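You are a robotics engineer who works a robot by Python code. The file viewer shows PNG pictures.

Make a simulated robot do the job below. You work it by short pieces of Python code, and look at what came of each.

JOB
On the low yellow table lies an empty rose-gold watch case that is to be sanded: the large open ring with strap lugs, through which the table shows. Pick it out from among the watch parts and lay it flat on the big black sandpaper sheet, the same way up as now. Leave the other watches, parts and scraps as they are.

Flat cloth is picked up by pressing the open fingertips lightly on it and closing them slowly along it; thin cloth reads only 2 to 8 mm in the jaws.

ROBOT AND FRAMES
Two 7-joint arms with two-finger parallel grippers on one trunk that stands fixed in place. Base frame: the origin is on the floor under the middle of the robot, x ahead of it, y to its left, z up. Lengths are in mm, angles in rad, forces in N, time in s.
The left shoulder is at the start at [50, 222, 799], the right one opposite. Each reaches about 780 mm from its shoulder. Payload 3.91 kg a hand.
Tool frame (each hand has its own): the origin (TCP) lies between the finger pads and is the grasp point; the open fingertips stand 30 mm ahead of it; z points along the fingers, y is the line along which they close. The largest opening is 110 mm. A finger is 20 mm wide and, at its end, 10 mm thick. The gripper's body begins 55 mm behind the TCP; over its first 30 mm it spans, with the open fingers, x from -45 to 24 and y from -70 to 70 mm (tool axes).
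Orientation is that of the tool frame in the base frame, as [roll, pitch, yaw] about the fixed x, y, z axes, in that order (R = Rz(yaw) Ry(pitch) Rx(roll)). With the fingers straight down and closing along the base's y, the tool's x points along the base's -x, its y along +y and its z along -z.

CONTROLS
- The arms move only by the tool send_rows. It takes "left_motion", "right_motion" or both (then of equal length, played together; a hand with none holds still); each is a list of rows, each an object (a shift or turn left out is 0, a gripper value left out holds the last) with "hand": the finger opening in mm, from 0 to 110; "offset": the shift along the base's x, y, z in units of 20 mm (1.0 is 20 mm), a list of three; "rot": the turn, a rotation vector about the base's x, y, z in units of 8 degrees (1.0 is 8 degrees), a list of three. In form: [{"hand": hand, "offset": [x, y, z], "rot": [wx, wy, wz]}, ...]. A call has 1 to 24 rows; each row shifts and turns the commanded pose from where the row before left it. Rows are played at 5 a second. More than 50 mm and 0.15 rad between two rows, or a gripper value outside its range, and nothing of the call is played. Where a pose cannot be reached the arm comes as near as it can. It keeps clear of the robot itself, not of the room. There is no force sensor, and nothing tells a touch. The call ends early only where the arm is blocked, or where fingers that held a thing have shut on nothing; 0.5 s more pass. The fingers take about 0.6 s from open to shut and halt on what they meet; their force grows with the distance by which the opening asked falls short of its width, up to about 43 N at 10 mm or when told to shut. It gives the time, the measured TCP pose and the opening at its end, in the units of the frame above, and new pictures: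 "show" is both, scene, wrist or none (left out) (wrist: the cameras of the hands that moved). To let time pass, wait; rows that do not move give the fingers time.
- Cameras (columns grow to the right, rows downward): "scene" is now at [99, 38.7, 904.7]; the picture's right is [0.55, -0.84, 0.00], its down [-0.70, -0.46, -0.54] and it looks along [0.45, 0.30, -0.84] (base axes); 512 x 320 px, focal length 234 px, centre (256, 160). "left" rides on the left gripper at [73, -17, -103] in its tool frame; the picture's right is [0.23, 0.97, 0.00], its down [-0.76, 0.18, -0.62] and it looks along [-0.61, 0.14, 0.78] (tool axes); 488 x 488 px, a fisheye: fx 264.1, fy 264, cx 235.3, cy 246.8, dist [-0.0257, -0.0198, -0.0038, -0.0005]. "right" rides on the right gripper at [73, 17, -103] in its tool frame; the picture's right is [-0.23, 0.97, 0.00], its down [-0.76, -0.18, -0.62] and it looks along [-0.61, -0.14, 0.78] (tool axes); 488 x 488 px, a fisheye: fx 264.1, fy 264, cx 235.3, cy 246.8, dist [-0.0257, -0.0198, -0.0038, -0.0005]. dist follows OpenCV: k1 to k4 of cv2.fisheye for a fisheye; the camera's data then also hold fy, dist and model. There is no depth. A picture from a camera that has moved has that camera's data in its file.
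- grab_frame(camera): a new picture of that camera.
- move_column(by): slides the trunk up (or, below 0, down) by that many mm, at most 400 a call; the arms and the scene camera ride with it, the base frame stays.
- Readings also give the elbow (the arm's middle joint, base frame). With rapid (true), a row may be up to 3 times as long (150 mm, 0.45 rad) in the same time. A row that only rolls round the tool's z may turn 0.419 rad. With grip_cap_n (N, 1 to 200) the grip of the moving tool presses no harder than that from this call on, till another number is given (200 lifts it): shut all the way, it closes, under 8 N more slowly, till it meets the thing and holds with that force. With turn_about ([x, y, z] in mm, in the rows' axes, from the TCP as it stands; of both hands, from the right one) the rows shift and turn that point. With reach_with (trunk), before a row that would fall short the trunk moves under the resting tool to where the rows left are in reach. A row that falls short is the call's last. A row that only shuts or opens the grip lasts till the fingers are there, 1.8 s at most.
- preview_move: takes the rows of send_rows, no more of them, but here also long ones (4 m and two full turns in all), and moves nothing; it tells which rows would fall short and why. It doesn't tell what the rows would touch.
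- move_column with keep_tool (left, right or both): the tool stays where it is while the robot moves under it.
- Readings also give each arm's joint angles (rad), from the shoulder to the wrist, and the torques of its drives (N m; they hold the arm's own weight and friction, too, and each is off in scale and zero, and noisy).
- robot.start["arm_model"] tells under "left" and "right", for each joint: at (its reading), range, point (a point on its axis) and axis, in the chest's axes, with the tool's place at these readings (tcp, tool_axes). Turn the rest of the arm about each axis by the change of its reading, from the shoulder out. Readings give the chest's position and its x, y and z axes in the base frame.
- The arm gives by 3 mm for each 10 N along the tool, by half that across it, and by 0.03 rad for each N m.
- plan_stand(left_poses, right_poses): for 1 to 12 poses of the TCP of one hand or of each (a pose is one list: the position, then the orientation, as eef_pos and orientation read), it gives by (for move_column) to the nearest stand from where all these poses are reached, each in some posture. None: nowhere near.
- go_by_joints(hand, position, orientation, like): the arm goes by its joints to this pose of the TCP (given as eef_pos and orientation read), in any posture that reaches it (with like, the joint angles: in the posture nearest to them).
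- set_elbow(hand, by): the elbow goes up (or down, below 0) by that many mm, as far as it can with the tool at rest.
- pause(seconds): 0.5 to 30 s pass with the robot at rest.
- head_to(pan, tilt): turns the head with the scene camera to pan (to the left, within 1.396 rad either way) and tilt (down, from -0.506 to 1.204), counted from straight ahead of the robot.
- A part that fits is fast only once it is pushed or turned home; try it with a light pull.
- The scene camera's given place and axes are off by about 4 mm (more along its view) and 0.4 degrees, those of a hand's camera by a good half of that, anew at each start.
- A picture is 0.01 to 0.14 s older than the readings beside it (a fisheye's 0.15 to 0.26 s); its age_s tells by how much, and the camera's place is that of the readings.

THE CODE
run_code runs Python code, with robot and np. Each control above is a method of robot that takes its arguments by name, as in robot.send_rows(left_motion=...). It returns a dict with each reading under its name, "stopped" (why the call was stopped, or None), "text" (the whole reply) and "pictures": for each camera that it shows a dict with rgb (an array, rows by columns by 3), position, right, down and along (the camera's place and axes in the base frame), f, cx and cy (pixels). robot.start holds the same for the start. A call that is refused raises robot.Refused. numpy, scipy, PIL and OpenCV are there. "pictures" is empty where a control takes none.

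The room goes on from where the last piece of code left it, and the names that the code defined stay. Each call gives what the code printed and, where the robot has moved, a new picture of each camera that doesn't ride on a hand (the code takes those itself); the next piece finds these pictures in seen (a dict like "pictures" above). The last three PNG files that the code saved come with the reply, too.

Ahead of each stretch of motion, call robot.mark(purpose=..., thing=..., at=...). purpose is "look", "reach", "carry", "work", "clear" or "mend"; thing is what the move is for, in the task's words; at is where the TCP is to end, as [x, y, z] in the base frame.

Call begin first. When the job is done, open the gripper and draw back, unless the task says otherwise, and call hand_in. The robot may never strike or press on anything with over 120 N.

Request:
begin()

```text
The code runs in /workdir/runs/start0.
time_s: 0.0
left_eef_pos: [277.9, 293.8, 481.1]
left_orientation: [-3.141, -0.001, -3.141]
left_opening: 110.3
left_joint angles: [-0.154, 0.656, 0.0, 2.32, 0.726, -2.005, 0.476]
left_joint torques: [2.7, 3.34, 3.16, 2.63, 0.03, 0.0, 0.03]
left_elbow: [35.6, 404.4, 564.0]
right_eef_pos: [274.2, 52.8, 573.0]
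right_orientation: [-3.141, 0.0, 3.141]
right_opening: 109.7
right_joint angles: [1.021, 0.026, -1.271, 1.974, 1.127, -2.011, 1.763]
right_joint torques: [10.14, -2.87, 4.88, 2.2, 0.09, -0.03, -0.07]
right_elbow: [306.7, -210.0, 646.3]
trunk travel left (down, up): [-41.0, 441.0]
chest position: [-0.4, 0.8, 799.4]
chest axes: [[1.0, 0.0, 0.0], [0.0, 1.0, 0.0], [0.0, 0.0, 1.0]]
head pan, tilt: [0.579, 0.997]
at 0 s; pictures: scene
```

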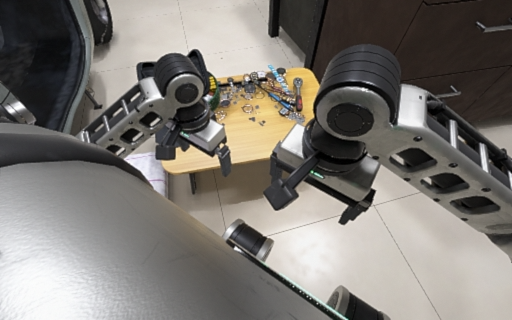

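```python
from PIL import Image
import cv2
print(robot.start.keys())
P={}
for c in ['scene','left','right']:
    r=robot.grab_frame(camera=c)
    p=r['pictures'][c]; P[c]=p
    print(c,{k:v for k,v in p.items() if k!='rgb'})
    im=Image.fromarray(p['rgb']); im=im.resize((im.width*2,im.height*2),Image.LANCZOS); im.save(c+'.png')
print(robot.start['arm_model'])
```

```text
dict_keys(['stopped', 'text', 'time_s', 'left_eef_pos', 'left_orientation', 'left_opening', 'left_joint angles', 'left_joint torques', 'left_elbow', 'right_eef_pos', 'right_orientation', 'right_opening', 'right_joint angles', 'right_joint torques', 'right_elbow', 'trunk travel left (down, up)', 'chest position', 'chest axes', 'head pan, tilt', 'pictures', 'arm_model'])
scene {'position': array([ 99. ,  38.7, 904.7]), 'right': array([ 0.548 , -0.8365,  0.    ]), 'down': array([-0.7023, -0.4601, -0.5433]), 'along': array([ 0.4544,  0.2977, -0.8396]), 'f': 234.4, 'cx': 256.0, 'cy': 160.0, 'age_s': 0.042}
left {'position': array([203.9, 276.7, 583.5]), 'right': array([-2.283e-01,  9.736e-01, -2.000e-04]), 'down': array([0.7612, 0.1786, 0.6233]), 'along': array([ 0.607 ,  0.1422, -0.782 ]), 'f': 264.1, 'cx': 235.3, 'cy': 246.8, 'fy': 264.0, 'dist': array([-0.0257, -0.0198, -0.0038, -0.0005]), 'model': 'fisheye', 'age_s': 0.192}
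right {'position': array([200.9,  69. , 675.8]), 'right': array([2.284e-01, 9.736e-01, 3.000e-04]), 'down': array([ 0.761 , -0.1787,  0.6237]), 'along': array([ 0.6072, -0.1422, -0.7817]), 'f': 264.1, 'cx': 235.3, 'cy': 246.8, 'fy': 264.0, 'dist': array([-0.0257, -0.0198, -0.0038, -0.0005]), 'model': 'fisheye', 'age_s': 0.22}
{'left': {'at': [-0.15411, 0.65607, -0.00052, 2.31989, 0.72623, -2.00469, 0.47595], 'range': [[-1.15192, 2.96706], [-0.40143, 2.56563], [-2.56563, 2.56563], [0.03491, 2.51327], [-2.86234, 2.86234], [-2.00713, 2.00713], [-3.00197, 3.00197]], 'point': [[50.0, 157.8, 0.0], [50.0, 222.2, 0.0], [39.1, 276.7, -69.9], [33.6, 403.8, -236.1], [119.6, 374.4, -210.9], [277.5, 293.0, -128.6], [277.5, 293.0, -183.6]], 'axis': [[0.0, -1.0, 0.0], [0.9881, 0.0, -0.1535], [0.1217, -0.61, 0.783], [-0.0942, -0.7924, -0.6027], [-0.8065, 0.4157, -0.4205], [-0.4581, -0.8889, -0.0002], [-0.0001, -0.0001, 1.0]], 'slides': [False, False, False, False, False, False, False], 'tcp': [277.5, 293.0, -318.6], 'tool_axes': [[-1.0, -0.0001, -0.0001], [-0.0001, 1.0, 0.0001], [0.0001, 0.0001, -1.0]]}, 'right': {'at': [1.02049, 0.02531, -1.27095, 1.97379, 1.12801, -2.0101, 1.76313], 'range': [[-1.15192, 2.96706], [-0.40143, 2.56563], [-2.56563, 2.56563], [0.03491, 2.51327], [-2.86234, 2.86234], [-2.00713, 2.00713], [-3.00197, 3.00197]], 'point': [[50.0, -157.8, 0.0], [50.0, -222.2, 0.0], [126.1, -224.5, -46.7], [307.1, -210.7, -150.8], [308.2, -121.8, -119.4], [274.3, 52.2, -36.2], [274.3, 52.2, -91.2]], 'axis': [[0.0, -1.0, 0.0], [-0.523, 0.0, -0.8523], [0.852, -0.0254, -0.5228], [0.4933, -0.2953, 0.8182], [-0.173, 0.8885, 0.425], [0.9816, 0.1908, 0.0007], [0.0007, -0.0001, -1.0]], 'slides': [False, False, False, False, False, False, False], 'tcp': [274.4, 52.2, -226.2], 'tool_axes':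 [[-1.0, 0.0003, -0.0007], [0.0003, 1.0, -0.0001], [0.0007, -0.0001, -1.0]]}}
at 0 s; pictures: scene.png, left.png, right.png
```

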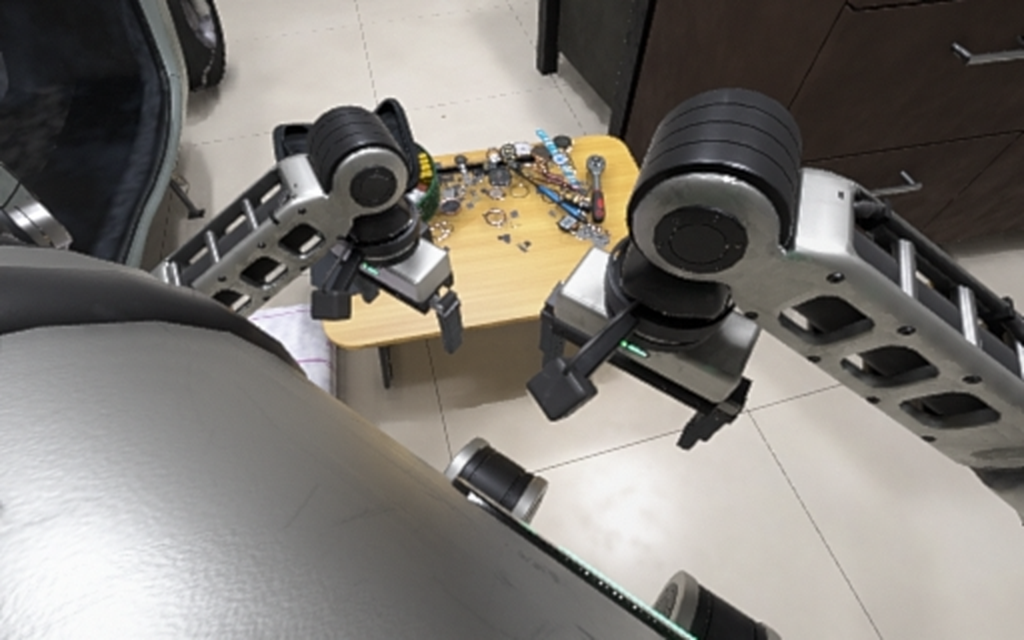

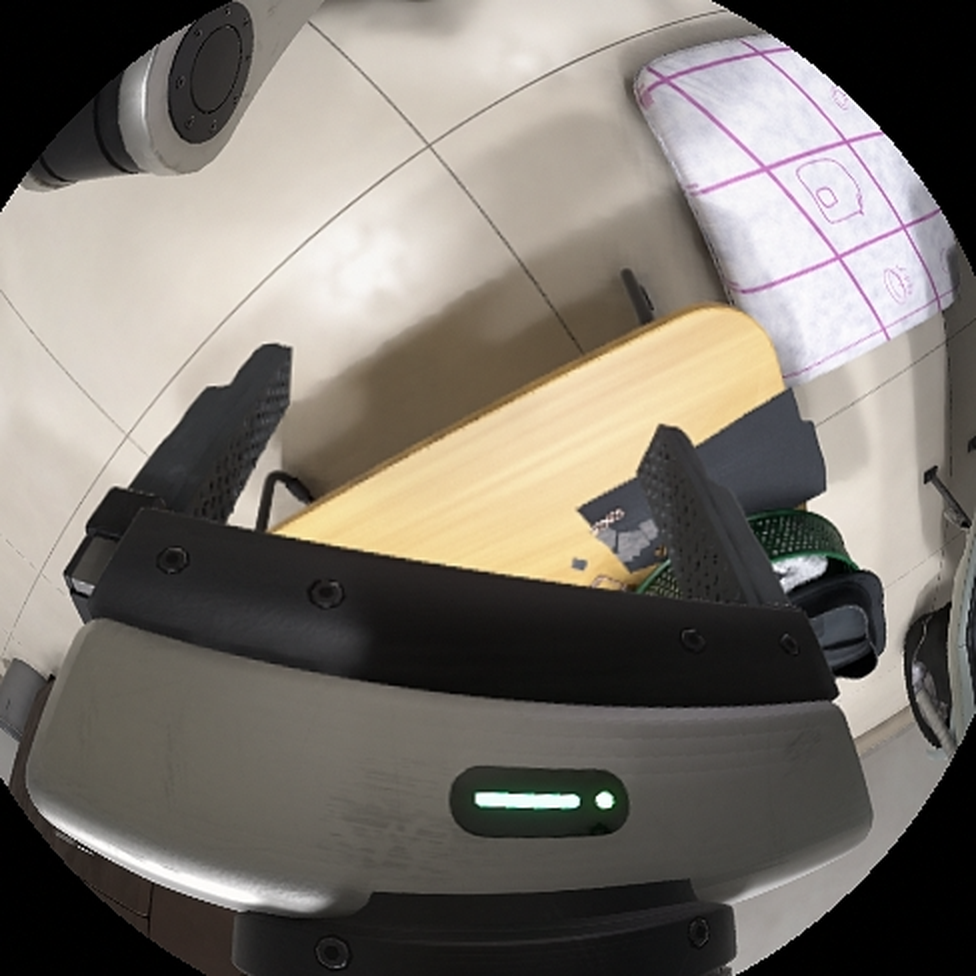

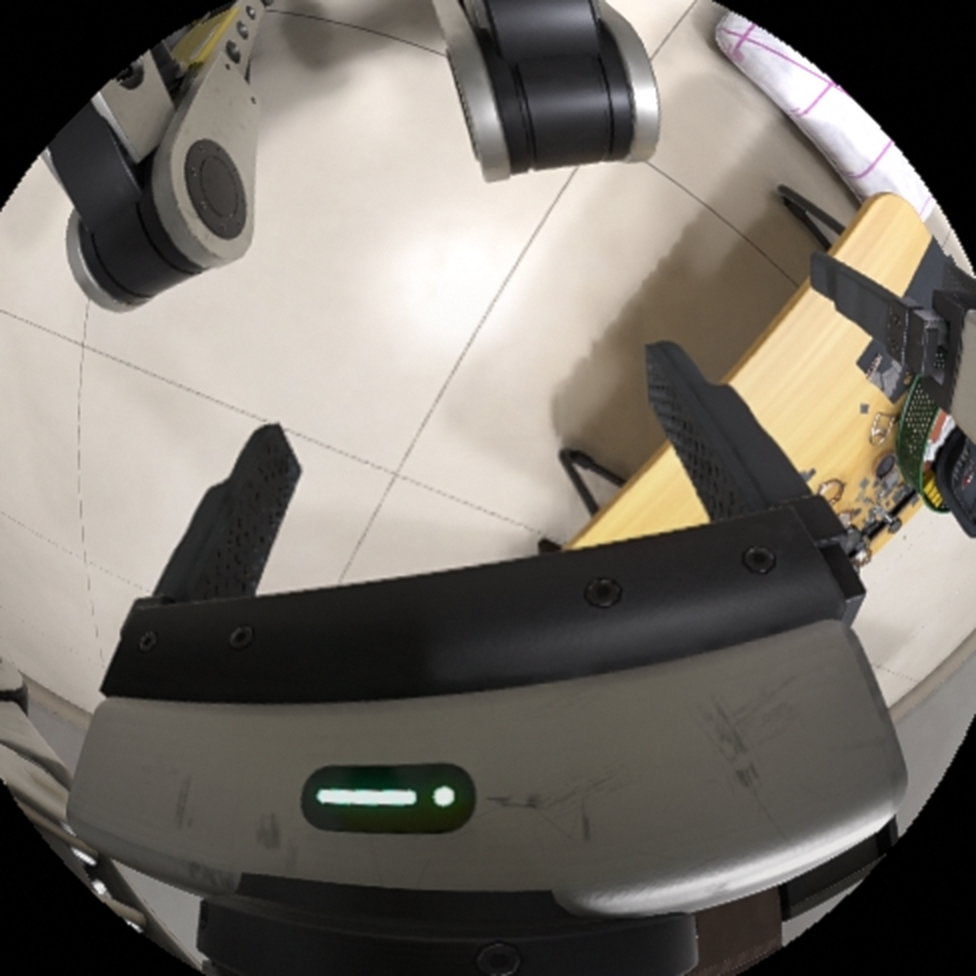

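```python
def ray(p,u,v):
    if p.get('model')=='fisheye':
        K=np.array([[p['f'],0,p['cx']],[0,p['fy'],p['cy']],[0,0,1.]])
        xd=(u-p['cx'])/p['f']; yd=(v-p['cy'])/p['fy']; td=np.hypot(xd,yd); k=p['dist']; t=td
        for i in range(20):
            f=t*(1+k[0]*t**2+k[1]*t**4+k[2]*t**6+k[3]*t**8)-td
            t-=f/(1+3*k[0]*t**2+5*k[1]*t**4+7*k[2]*t**6+9*k[3]*t**8)
        s=np.sin(t)/max(td,1e-9); d=xd*s*p['right']+yd*s*p['down']+np.cos(t)*p['along']
    else:
        d=(u-p['cx'])/p['f']*p['right']+(v-p['cy'])/p['f']*p['down']+p['along']
    return np.array(p['position'],float),d/np.linalg.norm(d)
def onz(p,u,v,z):
    o,d=ray(p,u,v); return o+d*(z-o[2])/d[2]
def proj(p,X):
    X=np.atleast_2d(np.array(X,float))-p['position']
    x=X@p['right'];y=X@p['down'];z=X@p['along']
    if p.get('model')=='fisheye':
        r=np.hypot(x,y);t=np.arctan2(r,z);k=p['dist'];td=t*(1+k[0]*t**2+k[1]*t**4+k[2]*t**6+k[3]*t**8)
        return np.stack([p['cx']+p['f']*td*x/r,p['cy']+p['fy']*td*y/r],-1)
    return np.stack([p['cx']+p['f']*x/z,p['cy']+p['f']*y/z],-1)
def tri(obs):
    A=np.zeros((3,3));b=np.zeros(3);R=[ray(*o) for o in obs]
    for o,d in R:
        M=np.eye(3)-np.outer(d,d);A+=M;b+=M@o
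    X=np.linalg.solve(A,b)
    return X,[np.linalg.norm(np.cross(X-o,d)) for o,d in R]
def crop(p,box,s,name):
    im=Image.fromarray(p['rgb']).crop(box); im.resize((im.width*s,im.height*s),Image.BICUBIC).save(name)
def avg(c,n=6):
    ps=[robot.grab_frame(camera=c)['pictures'][c] for i in range(n)]
    p=dict(ps[-1]); p['rgb']=np.mean([q['rgb'] for q in ps],0).round().astype(np.uint8); return p
def ortho(p,x0,x1,y0,y1,z,s,name=None):
    # up = +x, left = +y
    xs=np.arange(x1,x0,-1/s); ys=np.arange(y1,y0,-1/s)
    X,Y=np.meshgrid(xs,ys,indexing='ij'); uv=proj(p,np.stack([X.ravel(),Y.ravel(),np.full(X.size,z)],-1)).astype(np.float32)
    im=cv2.remap(p['rgb'],uv[:,0].reshape(X.shape),uv[:,1].reshape(X.shape),cv2.INTER_CUBIC)
    if name: Image.fromarray(im).save(name)
    return im
P0={c:avg(c) for c in ['scene','left','right']}
crop(P0['scene'],(195,55,325,140),9,'a.png')
crop(P0['right'],(380,150,488,300),7,'b.png')
crop(P0['left'],(270,140,450,330),6,'c.png')
print('ring1',tri([(P0['scene'],248,108.5),(P0['right'],415,246)]))
print('ring2',tri([(P0['scene'],220.5,115.5),(P0['right'],440.5,214)]))
print('scrap',tri([(P0['left'],289.5,282),(P0['right'],432,204)]))
print('sand corner',tri([(P0['left'],289,253),(P0['right'],428.5,182)]))
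```

```text
ring1 (array([626.77268226, 423.52534606, 257.67850332]), [np.float64(2.259602695637561), np.float64(2.259602695637637)])
ring2 (array([534.22949449, 481.88527748, 267.12364466]), [np.float64(1.5627103134462004), np.float64(1.5627103134462033)])
scrap (array([497.89682691, 441.14610697, 272.25247939]), [np.float64(1.5229120027787462), np.float64(1.522912002778814)])
sand corner (array([439.838813 , 418.4543167, 271.171913 ]), [np.float64(0.5184487785788932), np.float64(0.51844877857873)])
at 0 s; pictures: a.png, b.png, c.png
```

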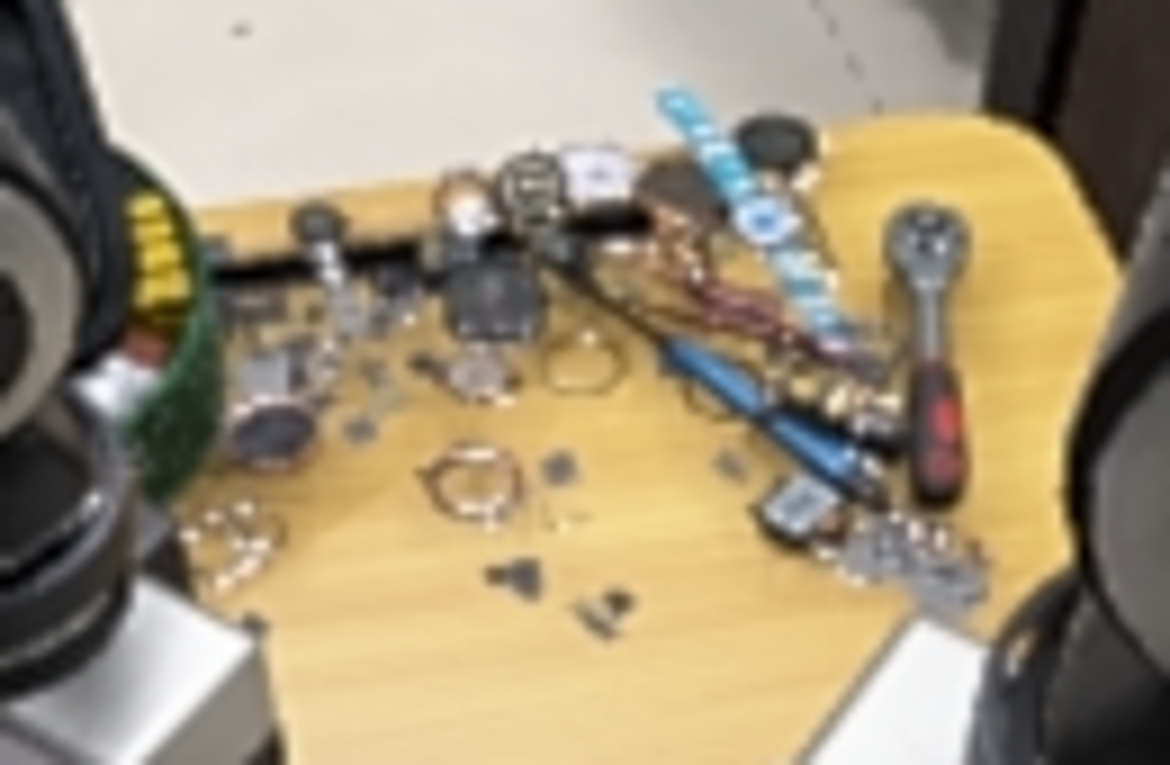

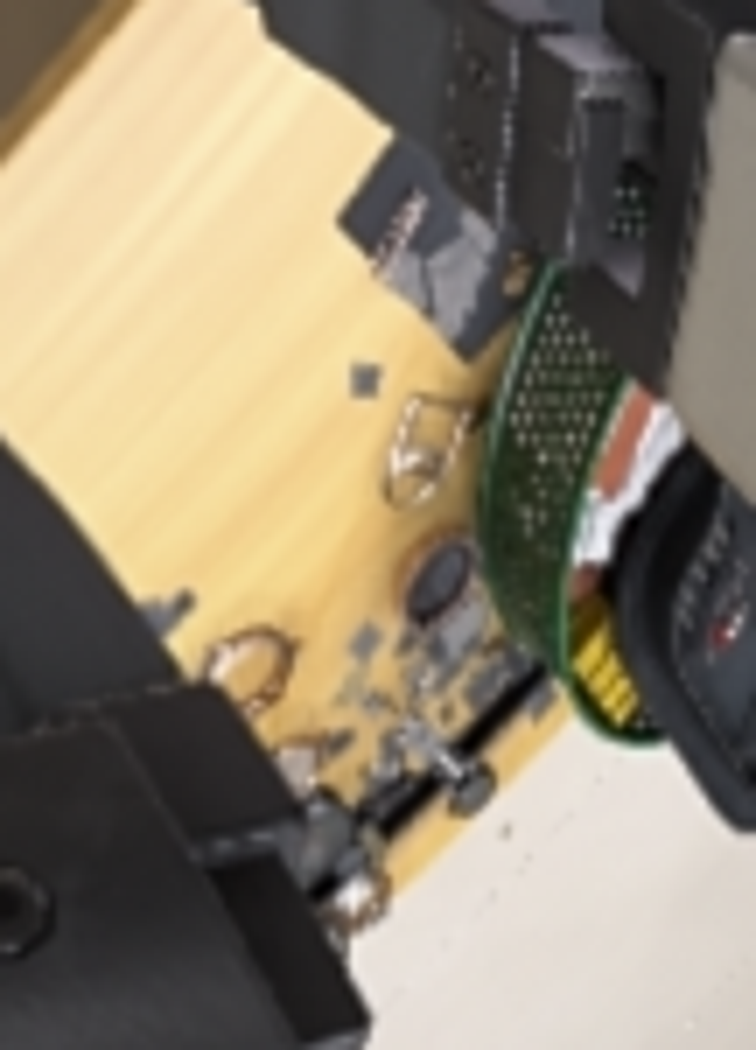

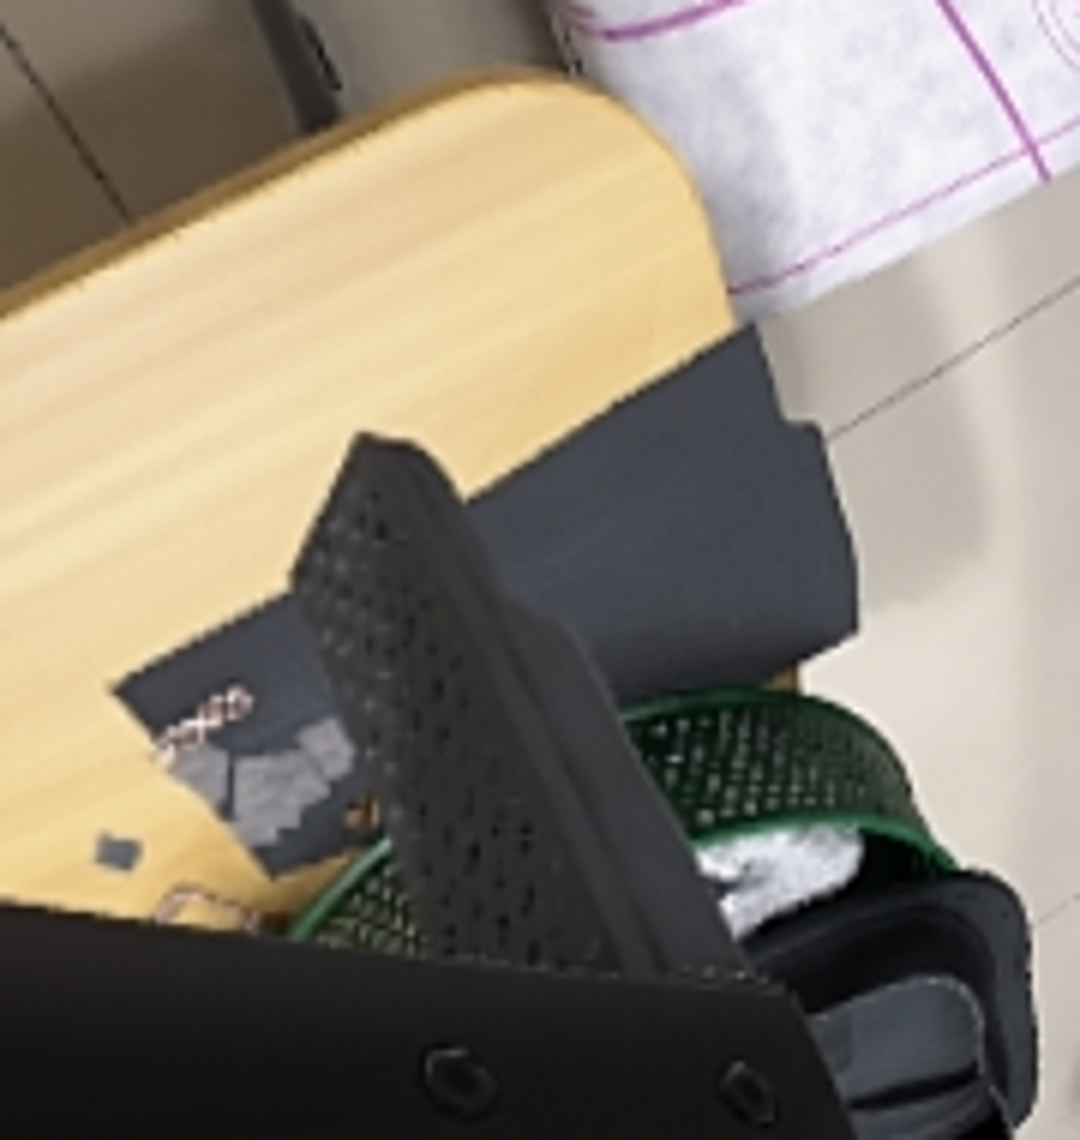

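```python
def grid(im,x0,x1,y0,y1,s,step=50):
    im=im.copy()
    for x in range(int(np.ceil(x0/step)*step),int(x1)+1,step):
        r=int((x1-x)*s); cv2.line(im,(0,r),(12,r),(255,0,0),1); cv2.putText(im,str(x),(14,r+4),0,0.4,(255,0,0),1)
        for y in range(int(np.ceil(y0/step)*step),int(y1)+1,step):
            c=int((y1-y)*s); cv2.circle(im,(c,r),1,(255,0,0),-1)
    for y in range(int(np.ceil(y0/step)*step),int(y1)+1,step):
        c=int((y1-y)*s); cv2.line(im,(c,0),(c,12),(255,0,0),1); cv2.putText(im,str(y),(c-12,24),0,0.4,(255,0,0),1)
    return im
def og(p,x0,x1,y0,y1,z,s,name,step=50):
    Image.fromarray(grid(ortho(p,x0,x1,y0,y1,z,s),x0,x1,y0,y1,s,step)).save(name)
for c in P0: og(P0[c],200,900,100,800,266,1.4,c+'_o.png')
```

```text
at 0 s; pictures: scene_o.png, left_o.png, right_o.png
```

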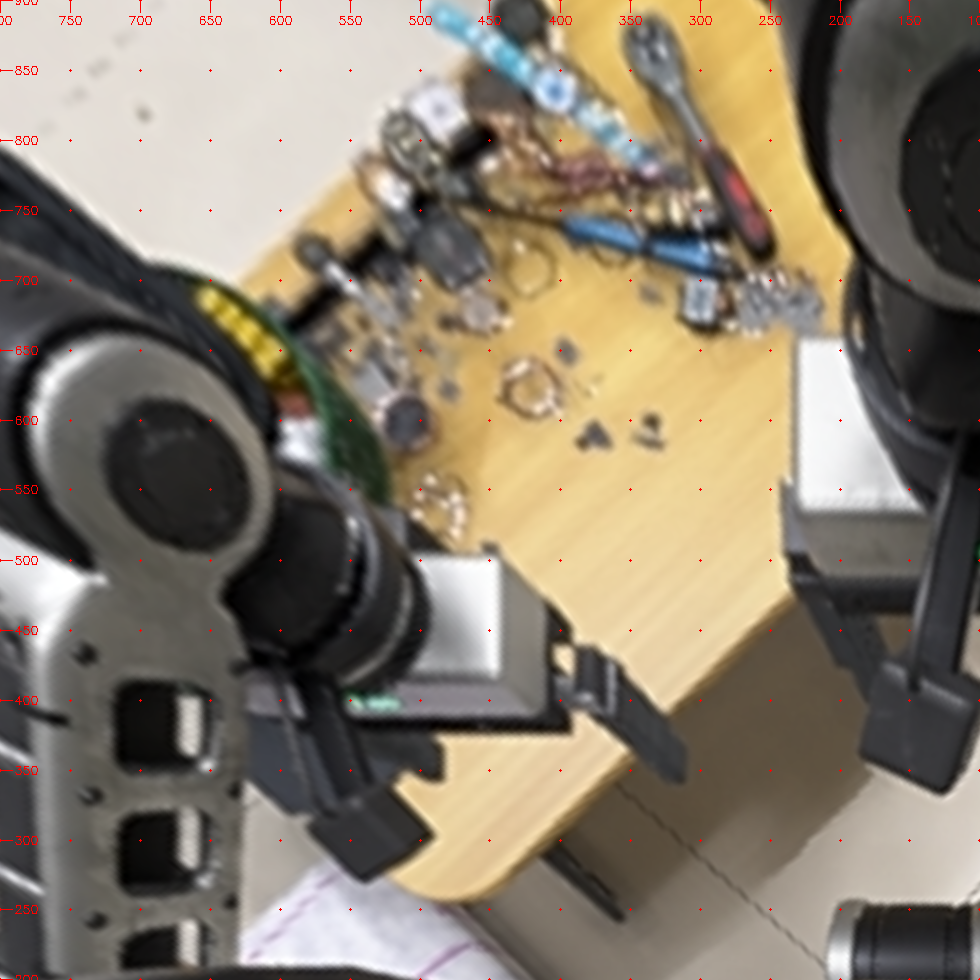

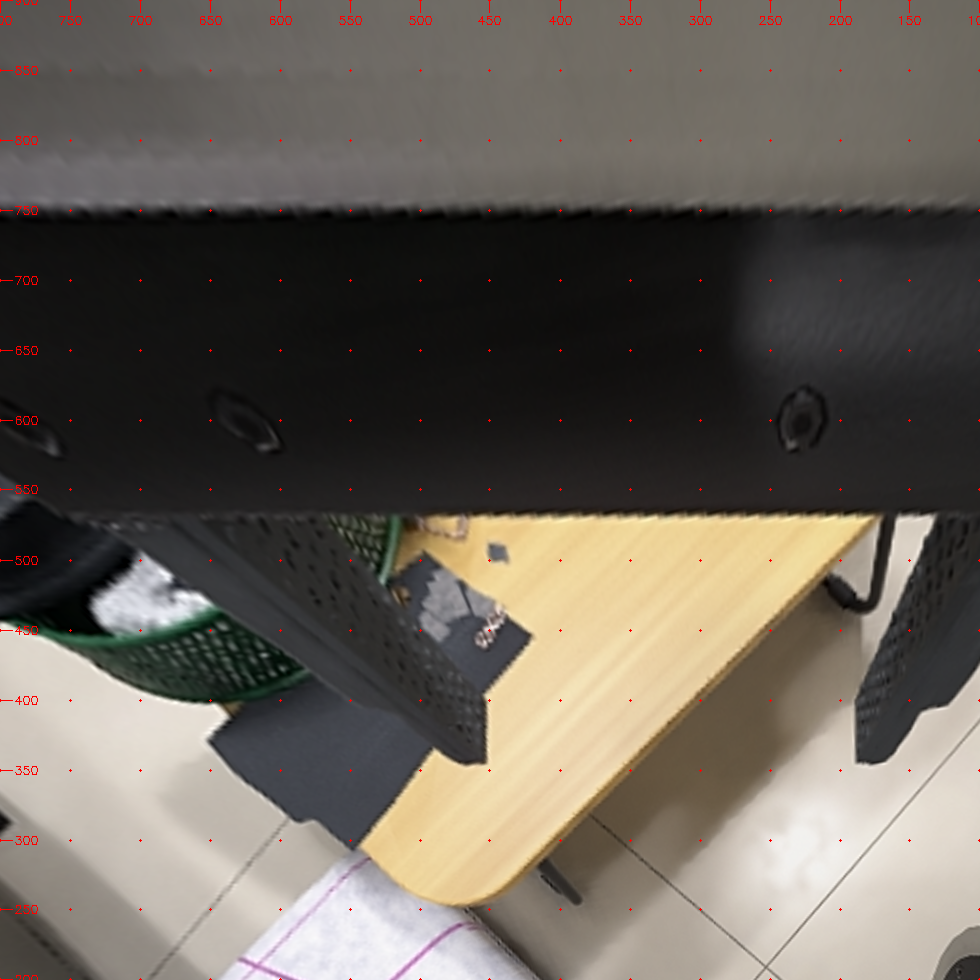

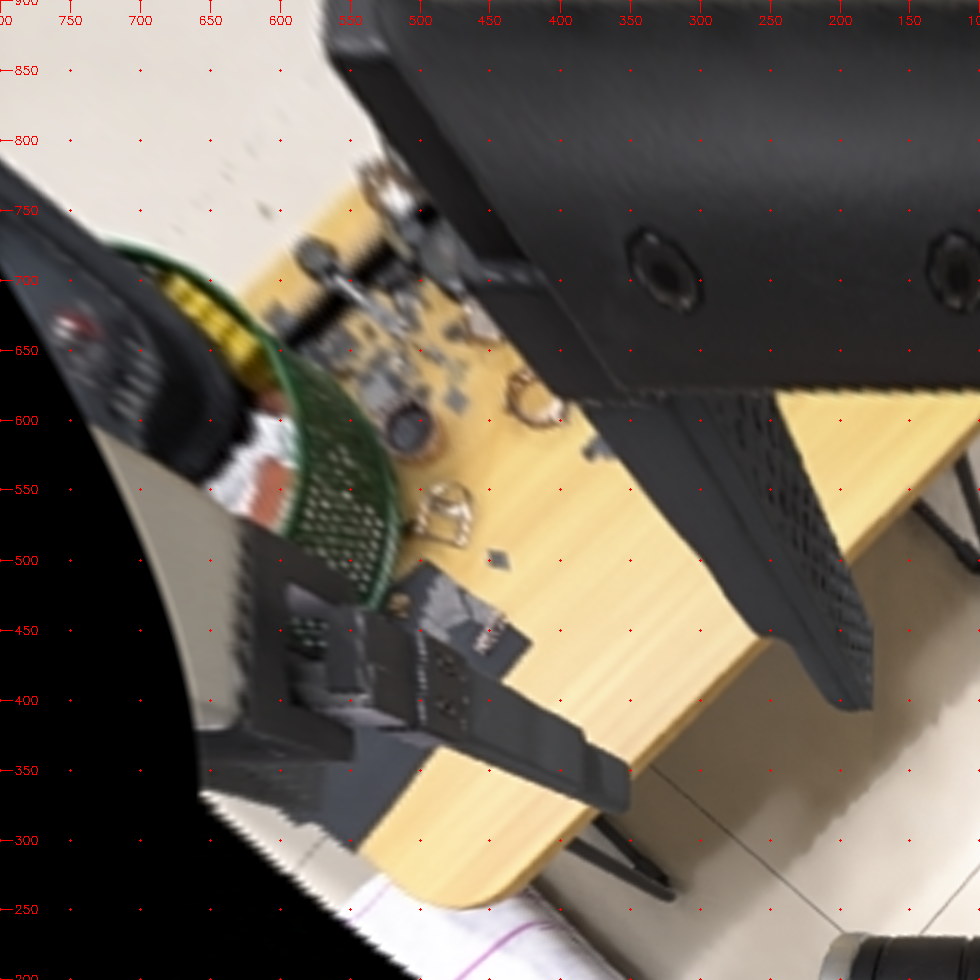

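```python
from scipy.spatial.transform import Rotation as Rot
R0=np.diag([-1.,1,-1])
def Rt(yaw,tilt,side=0):
    return Rot.from_euler('z',yaw,degrees=True).as_matrix()@Rot.from_euler('y',-tilt,degrees=True).as_matrix()@Rot.from_euler('x',side,degrees=True).as_matrix()@R0
def rpy(R): return Rot.from_matrix(R).as_euler('xyz').tolist()
for yaw in [0,20,40]:
  for t in [0,15,20,25,30,35,40,45]:
    R=Rt(yaw,t); p=np.array([620,420,273.])-28*R[:,2]
    try:
        r=robot.plan_stand(left_poses=[p.tolist()+rpy(R)])
        print(yaw,t,p.round(),r['text'][:250].replace('\n',' | '))
    except Exception as e: print(yaw,t,e)
```

```text
0 0 [620. 420. 301.] by: None
0 15 [613. 420. 300.] by: None
0 20 [610. 420. 299.] by: None
0 25 [608. 420. 298.] by: None
0 30 [606. 420. 297.] by: None
0 35 [604. 420. 296.] by: None
0 40 [602. 420. 294.] by: None
0 45 [600. 420. 293.] by: None
20 0 [620. 420. 301.] by: None
20 15 [613. 418. 300.] by: None
20 20 [611. 417. 299.] by: None
20 25 [609. 416. 298.] by: None
20 30 [607. 415. 297.] by: None
20 35 [605. 415. 296.] by: None
20 40 [603. 414. 294.] by: None
20 45 [601. 413. 293.] by: None
40 0 [620. 420. 301.] by: None
40 15 [614. 415. 300.] by: None
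40 20 [613. 414. 299.] by: None
40 25 [611. 412. 298.] by: None
40 30 [609. 411. 297.] by: None
40 35 [608. 410. 296.] by: None
40 40 [606. 408. 294.] by: None
40 45 [605. 407. 293.] by: None
at 0 s; pictures: scene
```

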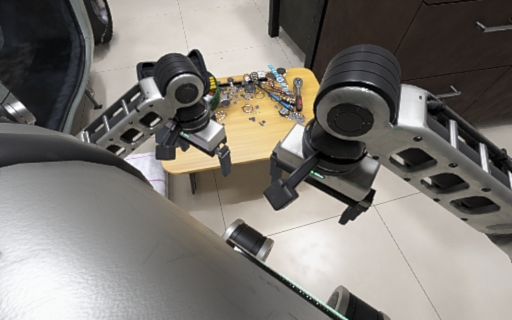

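```python
S=robot.start
def cur(r): return np.array(r['left_eef_pos'],float),Rot.from_euler('xyz',r['left_orientation']).as_matrix()
def row(p0,Ra,p1,Rb,hand=None):
    d={'offset':((np.array(p1)-p0)/20).tolist(),'rot':(np.degrees(Rot.from_matrix(Rb@Ra.T).as_rotvec())/8).tolist()}
    if hand is not None: d['hand']=hand
    return d
p0,Rc=cur(S)
print(robot.plan_stand(left_poses=[[400,400,300]+rpy(Rt(20,20))])['text'])
for t in [0,20,30,35,40,45,55]:
    R=Rt(20,t); p=np.array([620,420,273.])-28*R[:,2]
    r=robot.preview_move(left_motion=[row(p0,Rc,p,R)])
    w=p-190*R[:,2]
    print(t,p.round(),np.linalg.norm(w-[50,222,799]).round(),np.linalg.norm(w-[50,222,758]).round(),r['text'])
```

```text
by: 0.0
0 [620. 420. 301.] 677.0 660.0 left hand would fall short: row 1 (row 1: the arm is stretched; short by 90.0 mm and 0.07 rad; no clear posture reaches the last pose from here; with reach_with the robot looks for a place from which the rows are in reach)
20 [611. 417. 299.] 619.0 598.0 left hand would fall short: row 1 (row 1: the arm is stretched; short by 36.0 mm and 0.052 rad; no clear posture reaches the last pose from here; with reach_with the robot looks for a place from which the rows are in reach)
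30 [607. 415. 297.] 598.0 576.0 left hand would fall short: row 1 (row 1: the arm is stretched; short by 13.0 mm and 0.017 rad; no clear posture reaches the last pose from here; with reach_with the robot looks for a place from which the rows are in reach)
35 [605. 415. 296.] 591.0 568.0 left hand would fall short: row 1 (row 1: the arm is stretched; short by 5.0 mm and 0.0 rad; no clear posture reaches the last pose from here; with reach_with the robot looks for a place from which the rows are in reach)
40 [603. 414. 294.] 586.0 562.0 every row is in reach
45 [601. 413. 293.] 583.0 558.0 every row is in reach
55 [598. 412. 289.] 584.0 557.0 every row is in reach
at 0 s; pictures: scene
```

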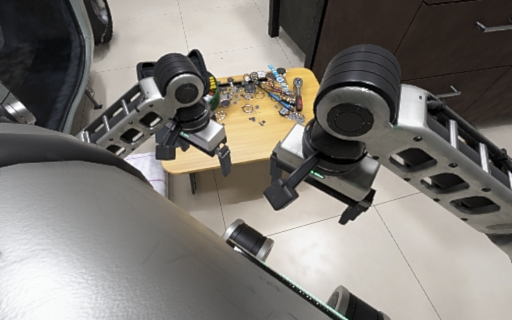

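```python
from scipy.spatial.transform import Slerp
def line(p0,Ra,p1,Rb,n,h0=None,h1=None,ease=True):
    sl=Slerp([0,1],Rot.from_matrix([Ra,Rb])); rows=[]; pp=np.array(p0,float);RR=Ra
    for i in range(1,n+1):
        s=i/n
        if ease: s=0.5*s+0.5*(3*s*s-2*s**3)
        p=np.array(p0)+(np.array(p1)-p0)*s; R=sl([s]).as_matrix()[0]
        rows.append(row(pp,RR,p,R,None if h1 is None else float(h0+(h1-h0)*s))); pp=p;RR=R
    return rows
def show(r):
    print('stopped',r['stopped'],'t',r['time_s'],r['left_eef_pos'],r['left_orientation'],r['left_opening'],r['left_joint angles'],r['left_joint torques'],r['left_elbow'],r['chest position'])
robot.mark(purpose='reach',thing='rose-gold watch case',at=[605,415,298])
r=robot.move_column(by=-38); show(r)
p0,Rc=cur(r)
pm=np.array([435,352,412.]);Rm=Rt(11,19)
rows=line(p0,Rc,pm,Rm,6,110,88)
print(robot.preview_move(left_motion=rows)['text'])
r=robot.send_rows(left_motion=rows); show(r)
P1={c:avg(c,4) for c in ['scene','left','right']}
crop(P1['left'],(0,0,488,488),2,'a.png')
og(P1['left'],250,750,250,700,266,2,'b.png')
og(P1['scene'],250,750,250,700,266,2,'c.png')
```

```text
stopped None t 1.1 [278.3, 293.7, 443.2] [-3.141, 0.001, -3.141] 110.3 [-0.154, 0.656, 0.0, 2.321, 0.728, -2.005, 0.476] [2.39, 2.96, 2.84, 2.4, -0.03, 0.06, -0.01] [35.3, 404.9, 525.1] [0.5, -0.4, 762.5]
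every row is in reach
stopped None t 2.8 [433.3, 350.8, 411.1] [-3.139, 0.328, -2.952] 88.1 [0.133, 0.709, -0.157, 1.852, 0.59, -1.518, 0.483] [4.86, 4.4, 4.72, 3.26, 0.01, 0.3, 0.0] [102.9, 417.4, 538.7] [0.5, -0.4, 762.4]
at 3 s; pictures: scene, a.png, b.png, c.png
```

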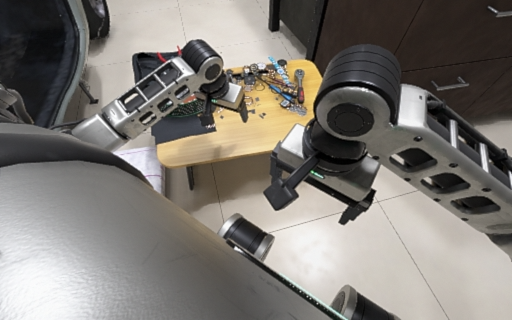

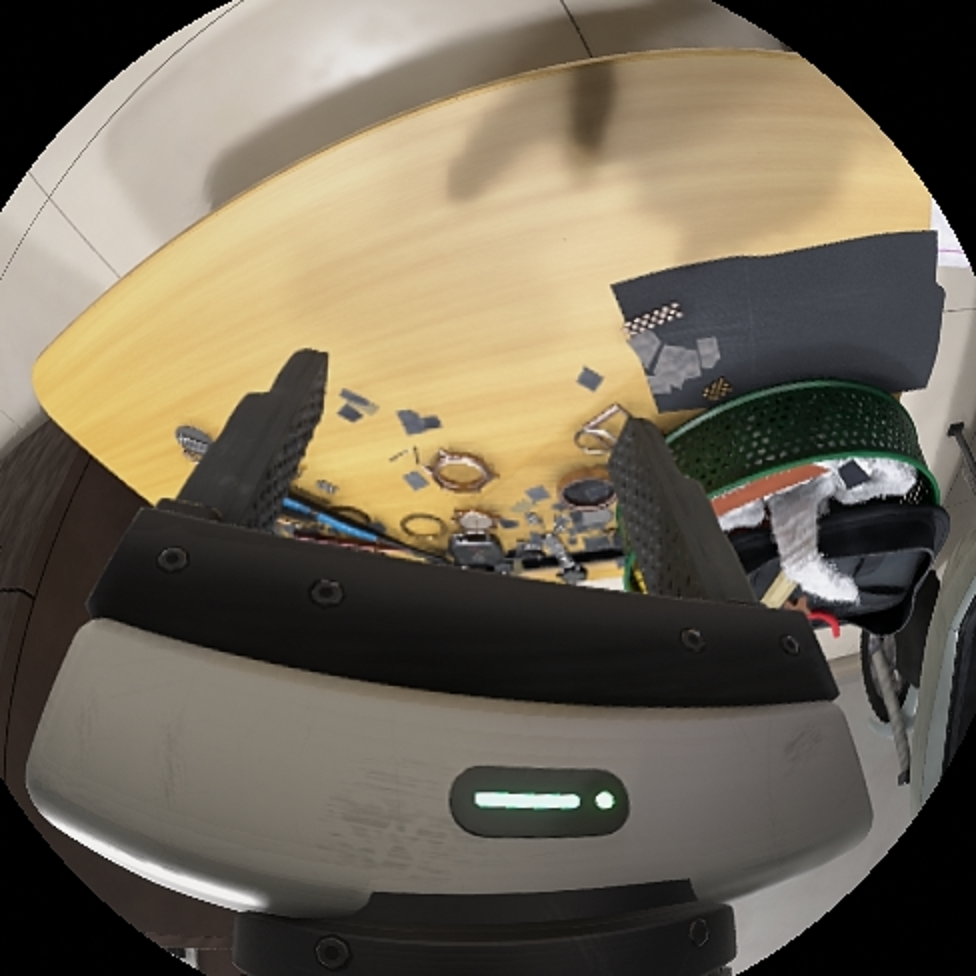

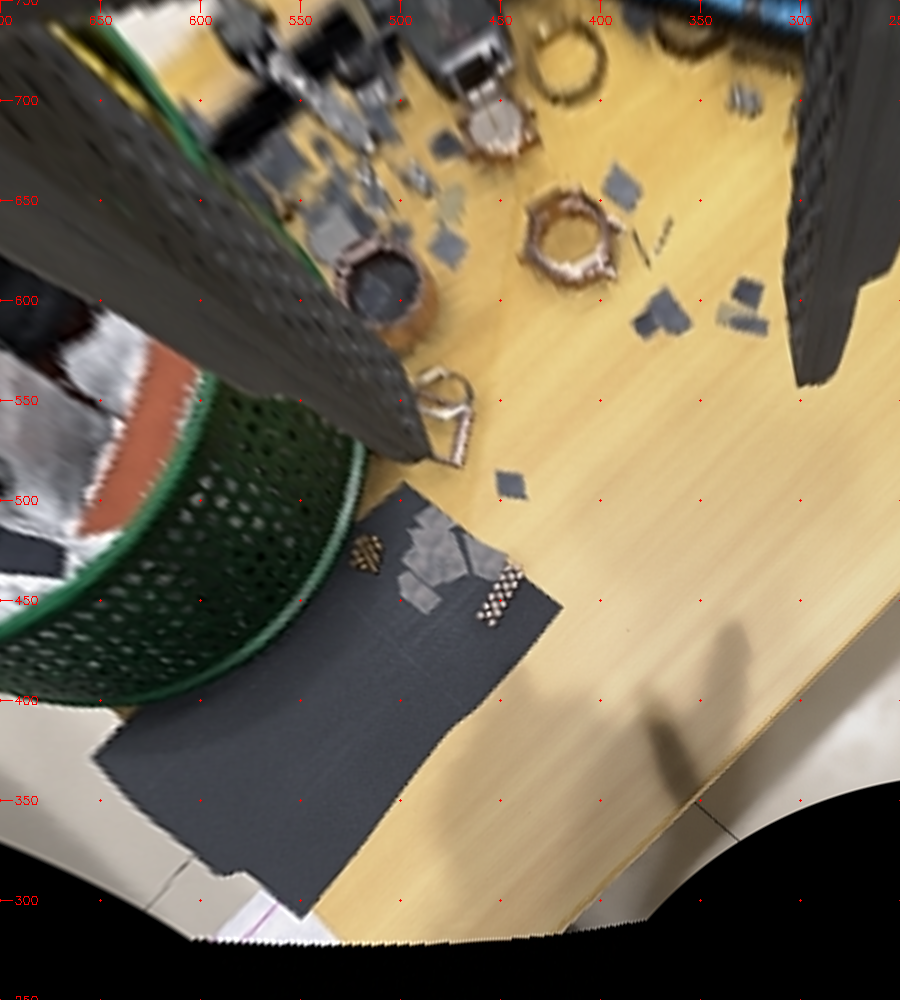

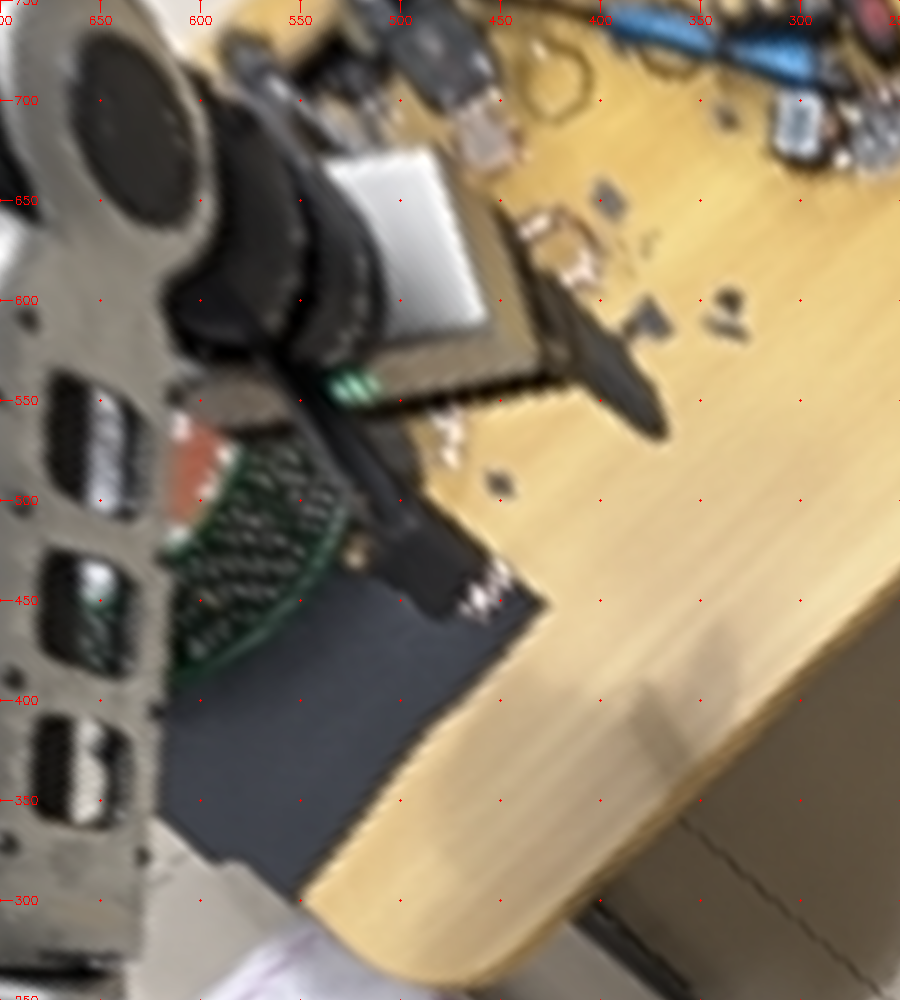

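```python
crop(P1['left'],(185,195,285,280),10,'a.png')
og(P1['left'],570,690,355,475,270,8,'b.png',10)
```

```text
at 3 s; pictures: a.png, b.png
```

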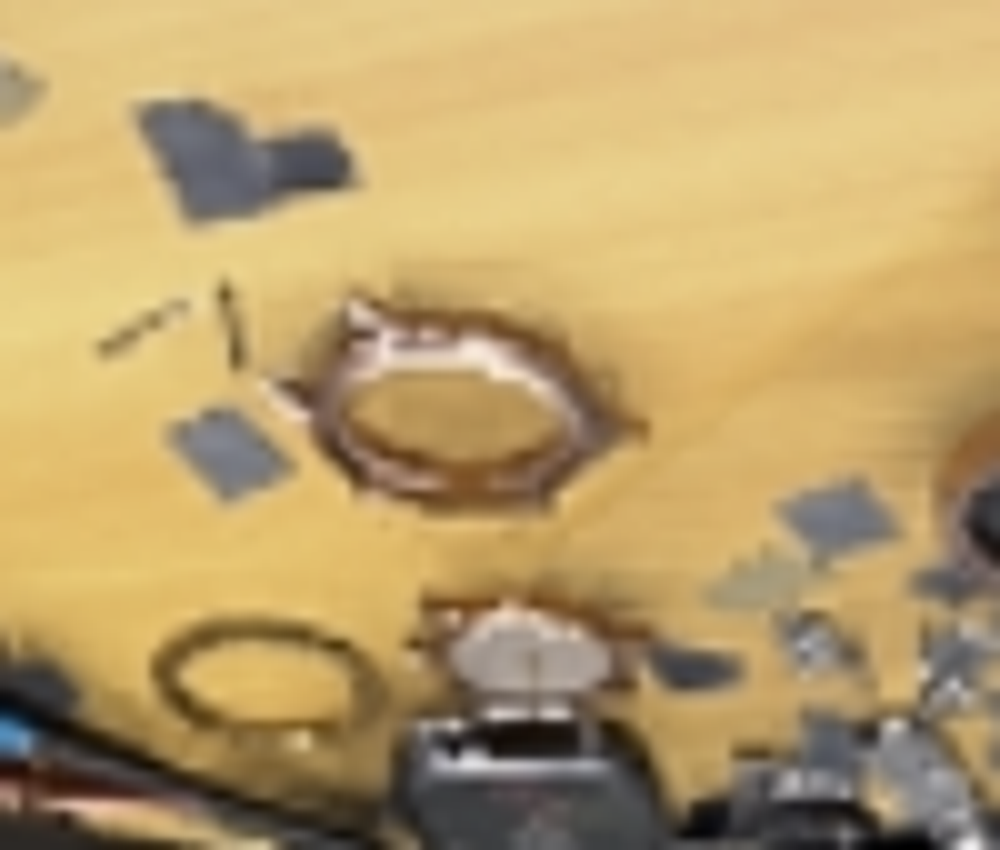

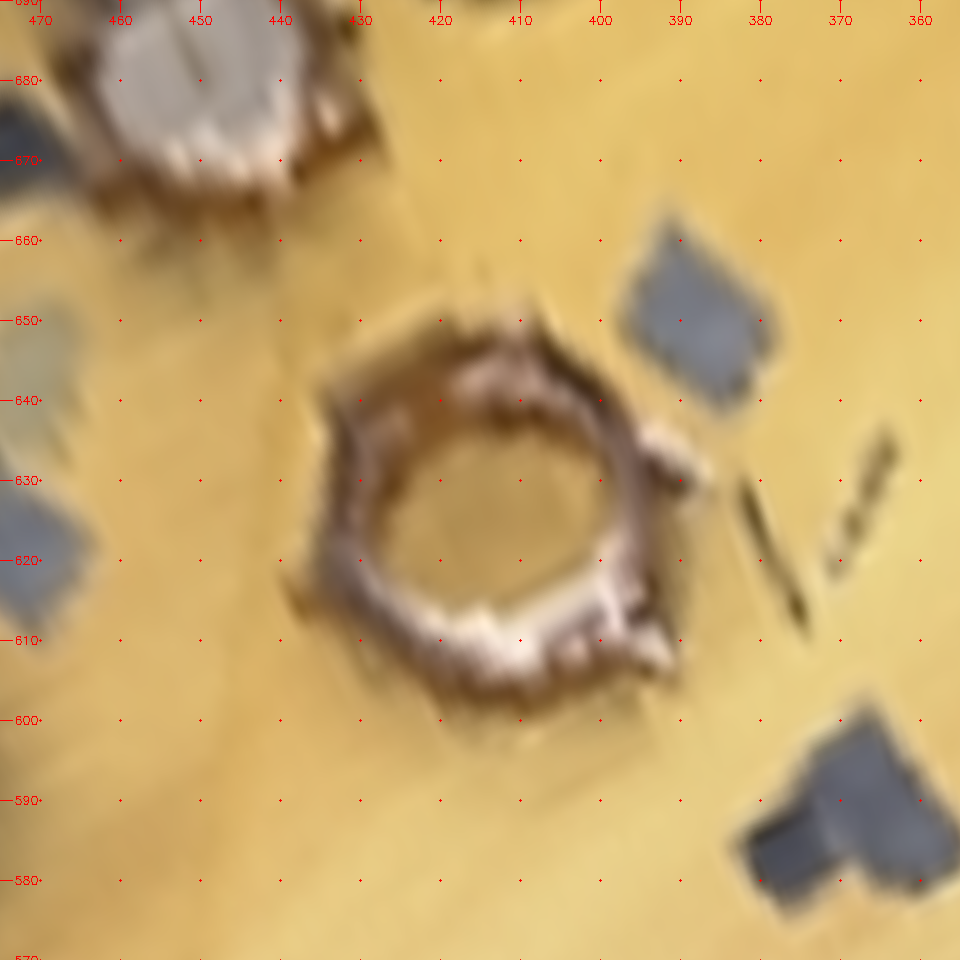

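```python
p0,Rc=cur(r)
ph=np.array([603,399,345.]);Rh=Rt(38,38)
rows=line(p0,Rc,ph,Rh,8,88,70)
pv=robot.preview_move(left_motion=rows)['text'];print(pv)
if 'every row' in pv:
    robot.mark(purpose='reach',thing='rose-gold watch case',at=[608,402,297])
    r=robot.send_rows(left_motion=rows); show(r)
    P2={c:avg(c,5) for c in ['scene','left','right']}
    crop(P2['left'],(0,0,488,488),2,'a.png')
    og(P2['left'],570,690,355,475,270,8,'b.png',10)
    u,v=proj(P2['left'],[623,413,270])[0].astype(int)
    crop(P2['left'],(u-60,v-50,u+60,v+50),8,'c.png');print(u-60,v-50)
```

```text
every row is in reach
stopped None t 5.0 [602.6, 400.5, 346.8] [3.138, 0.666, -2.481] 69.1 [0.606, 0.36, -0.298, 0.93, -0.021, -0.988, 0.843] [8.89, 2.15, 2.36, 3.64, -0.17, 0.27, 0.0] [224.3, 318.2, 541.2] [0.5, -0.4, 762.4]
181 88
at 5 s; pictures: scene, a.png, b.png, c.png
```

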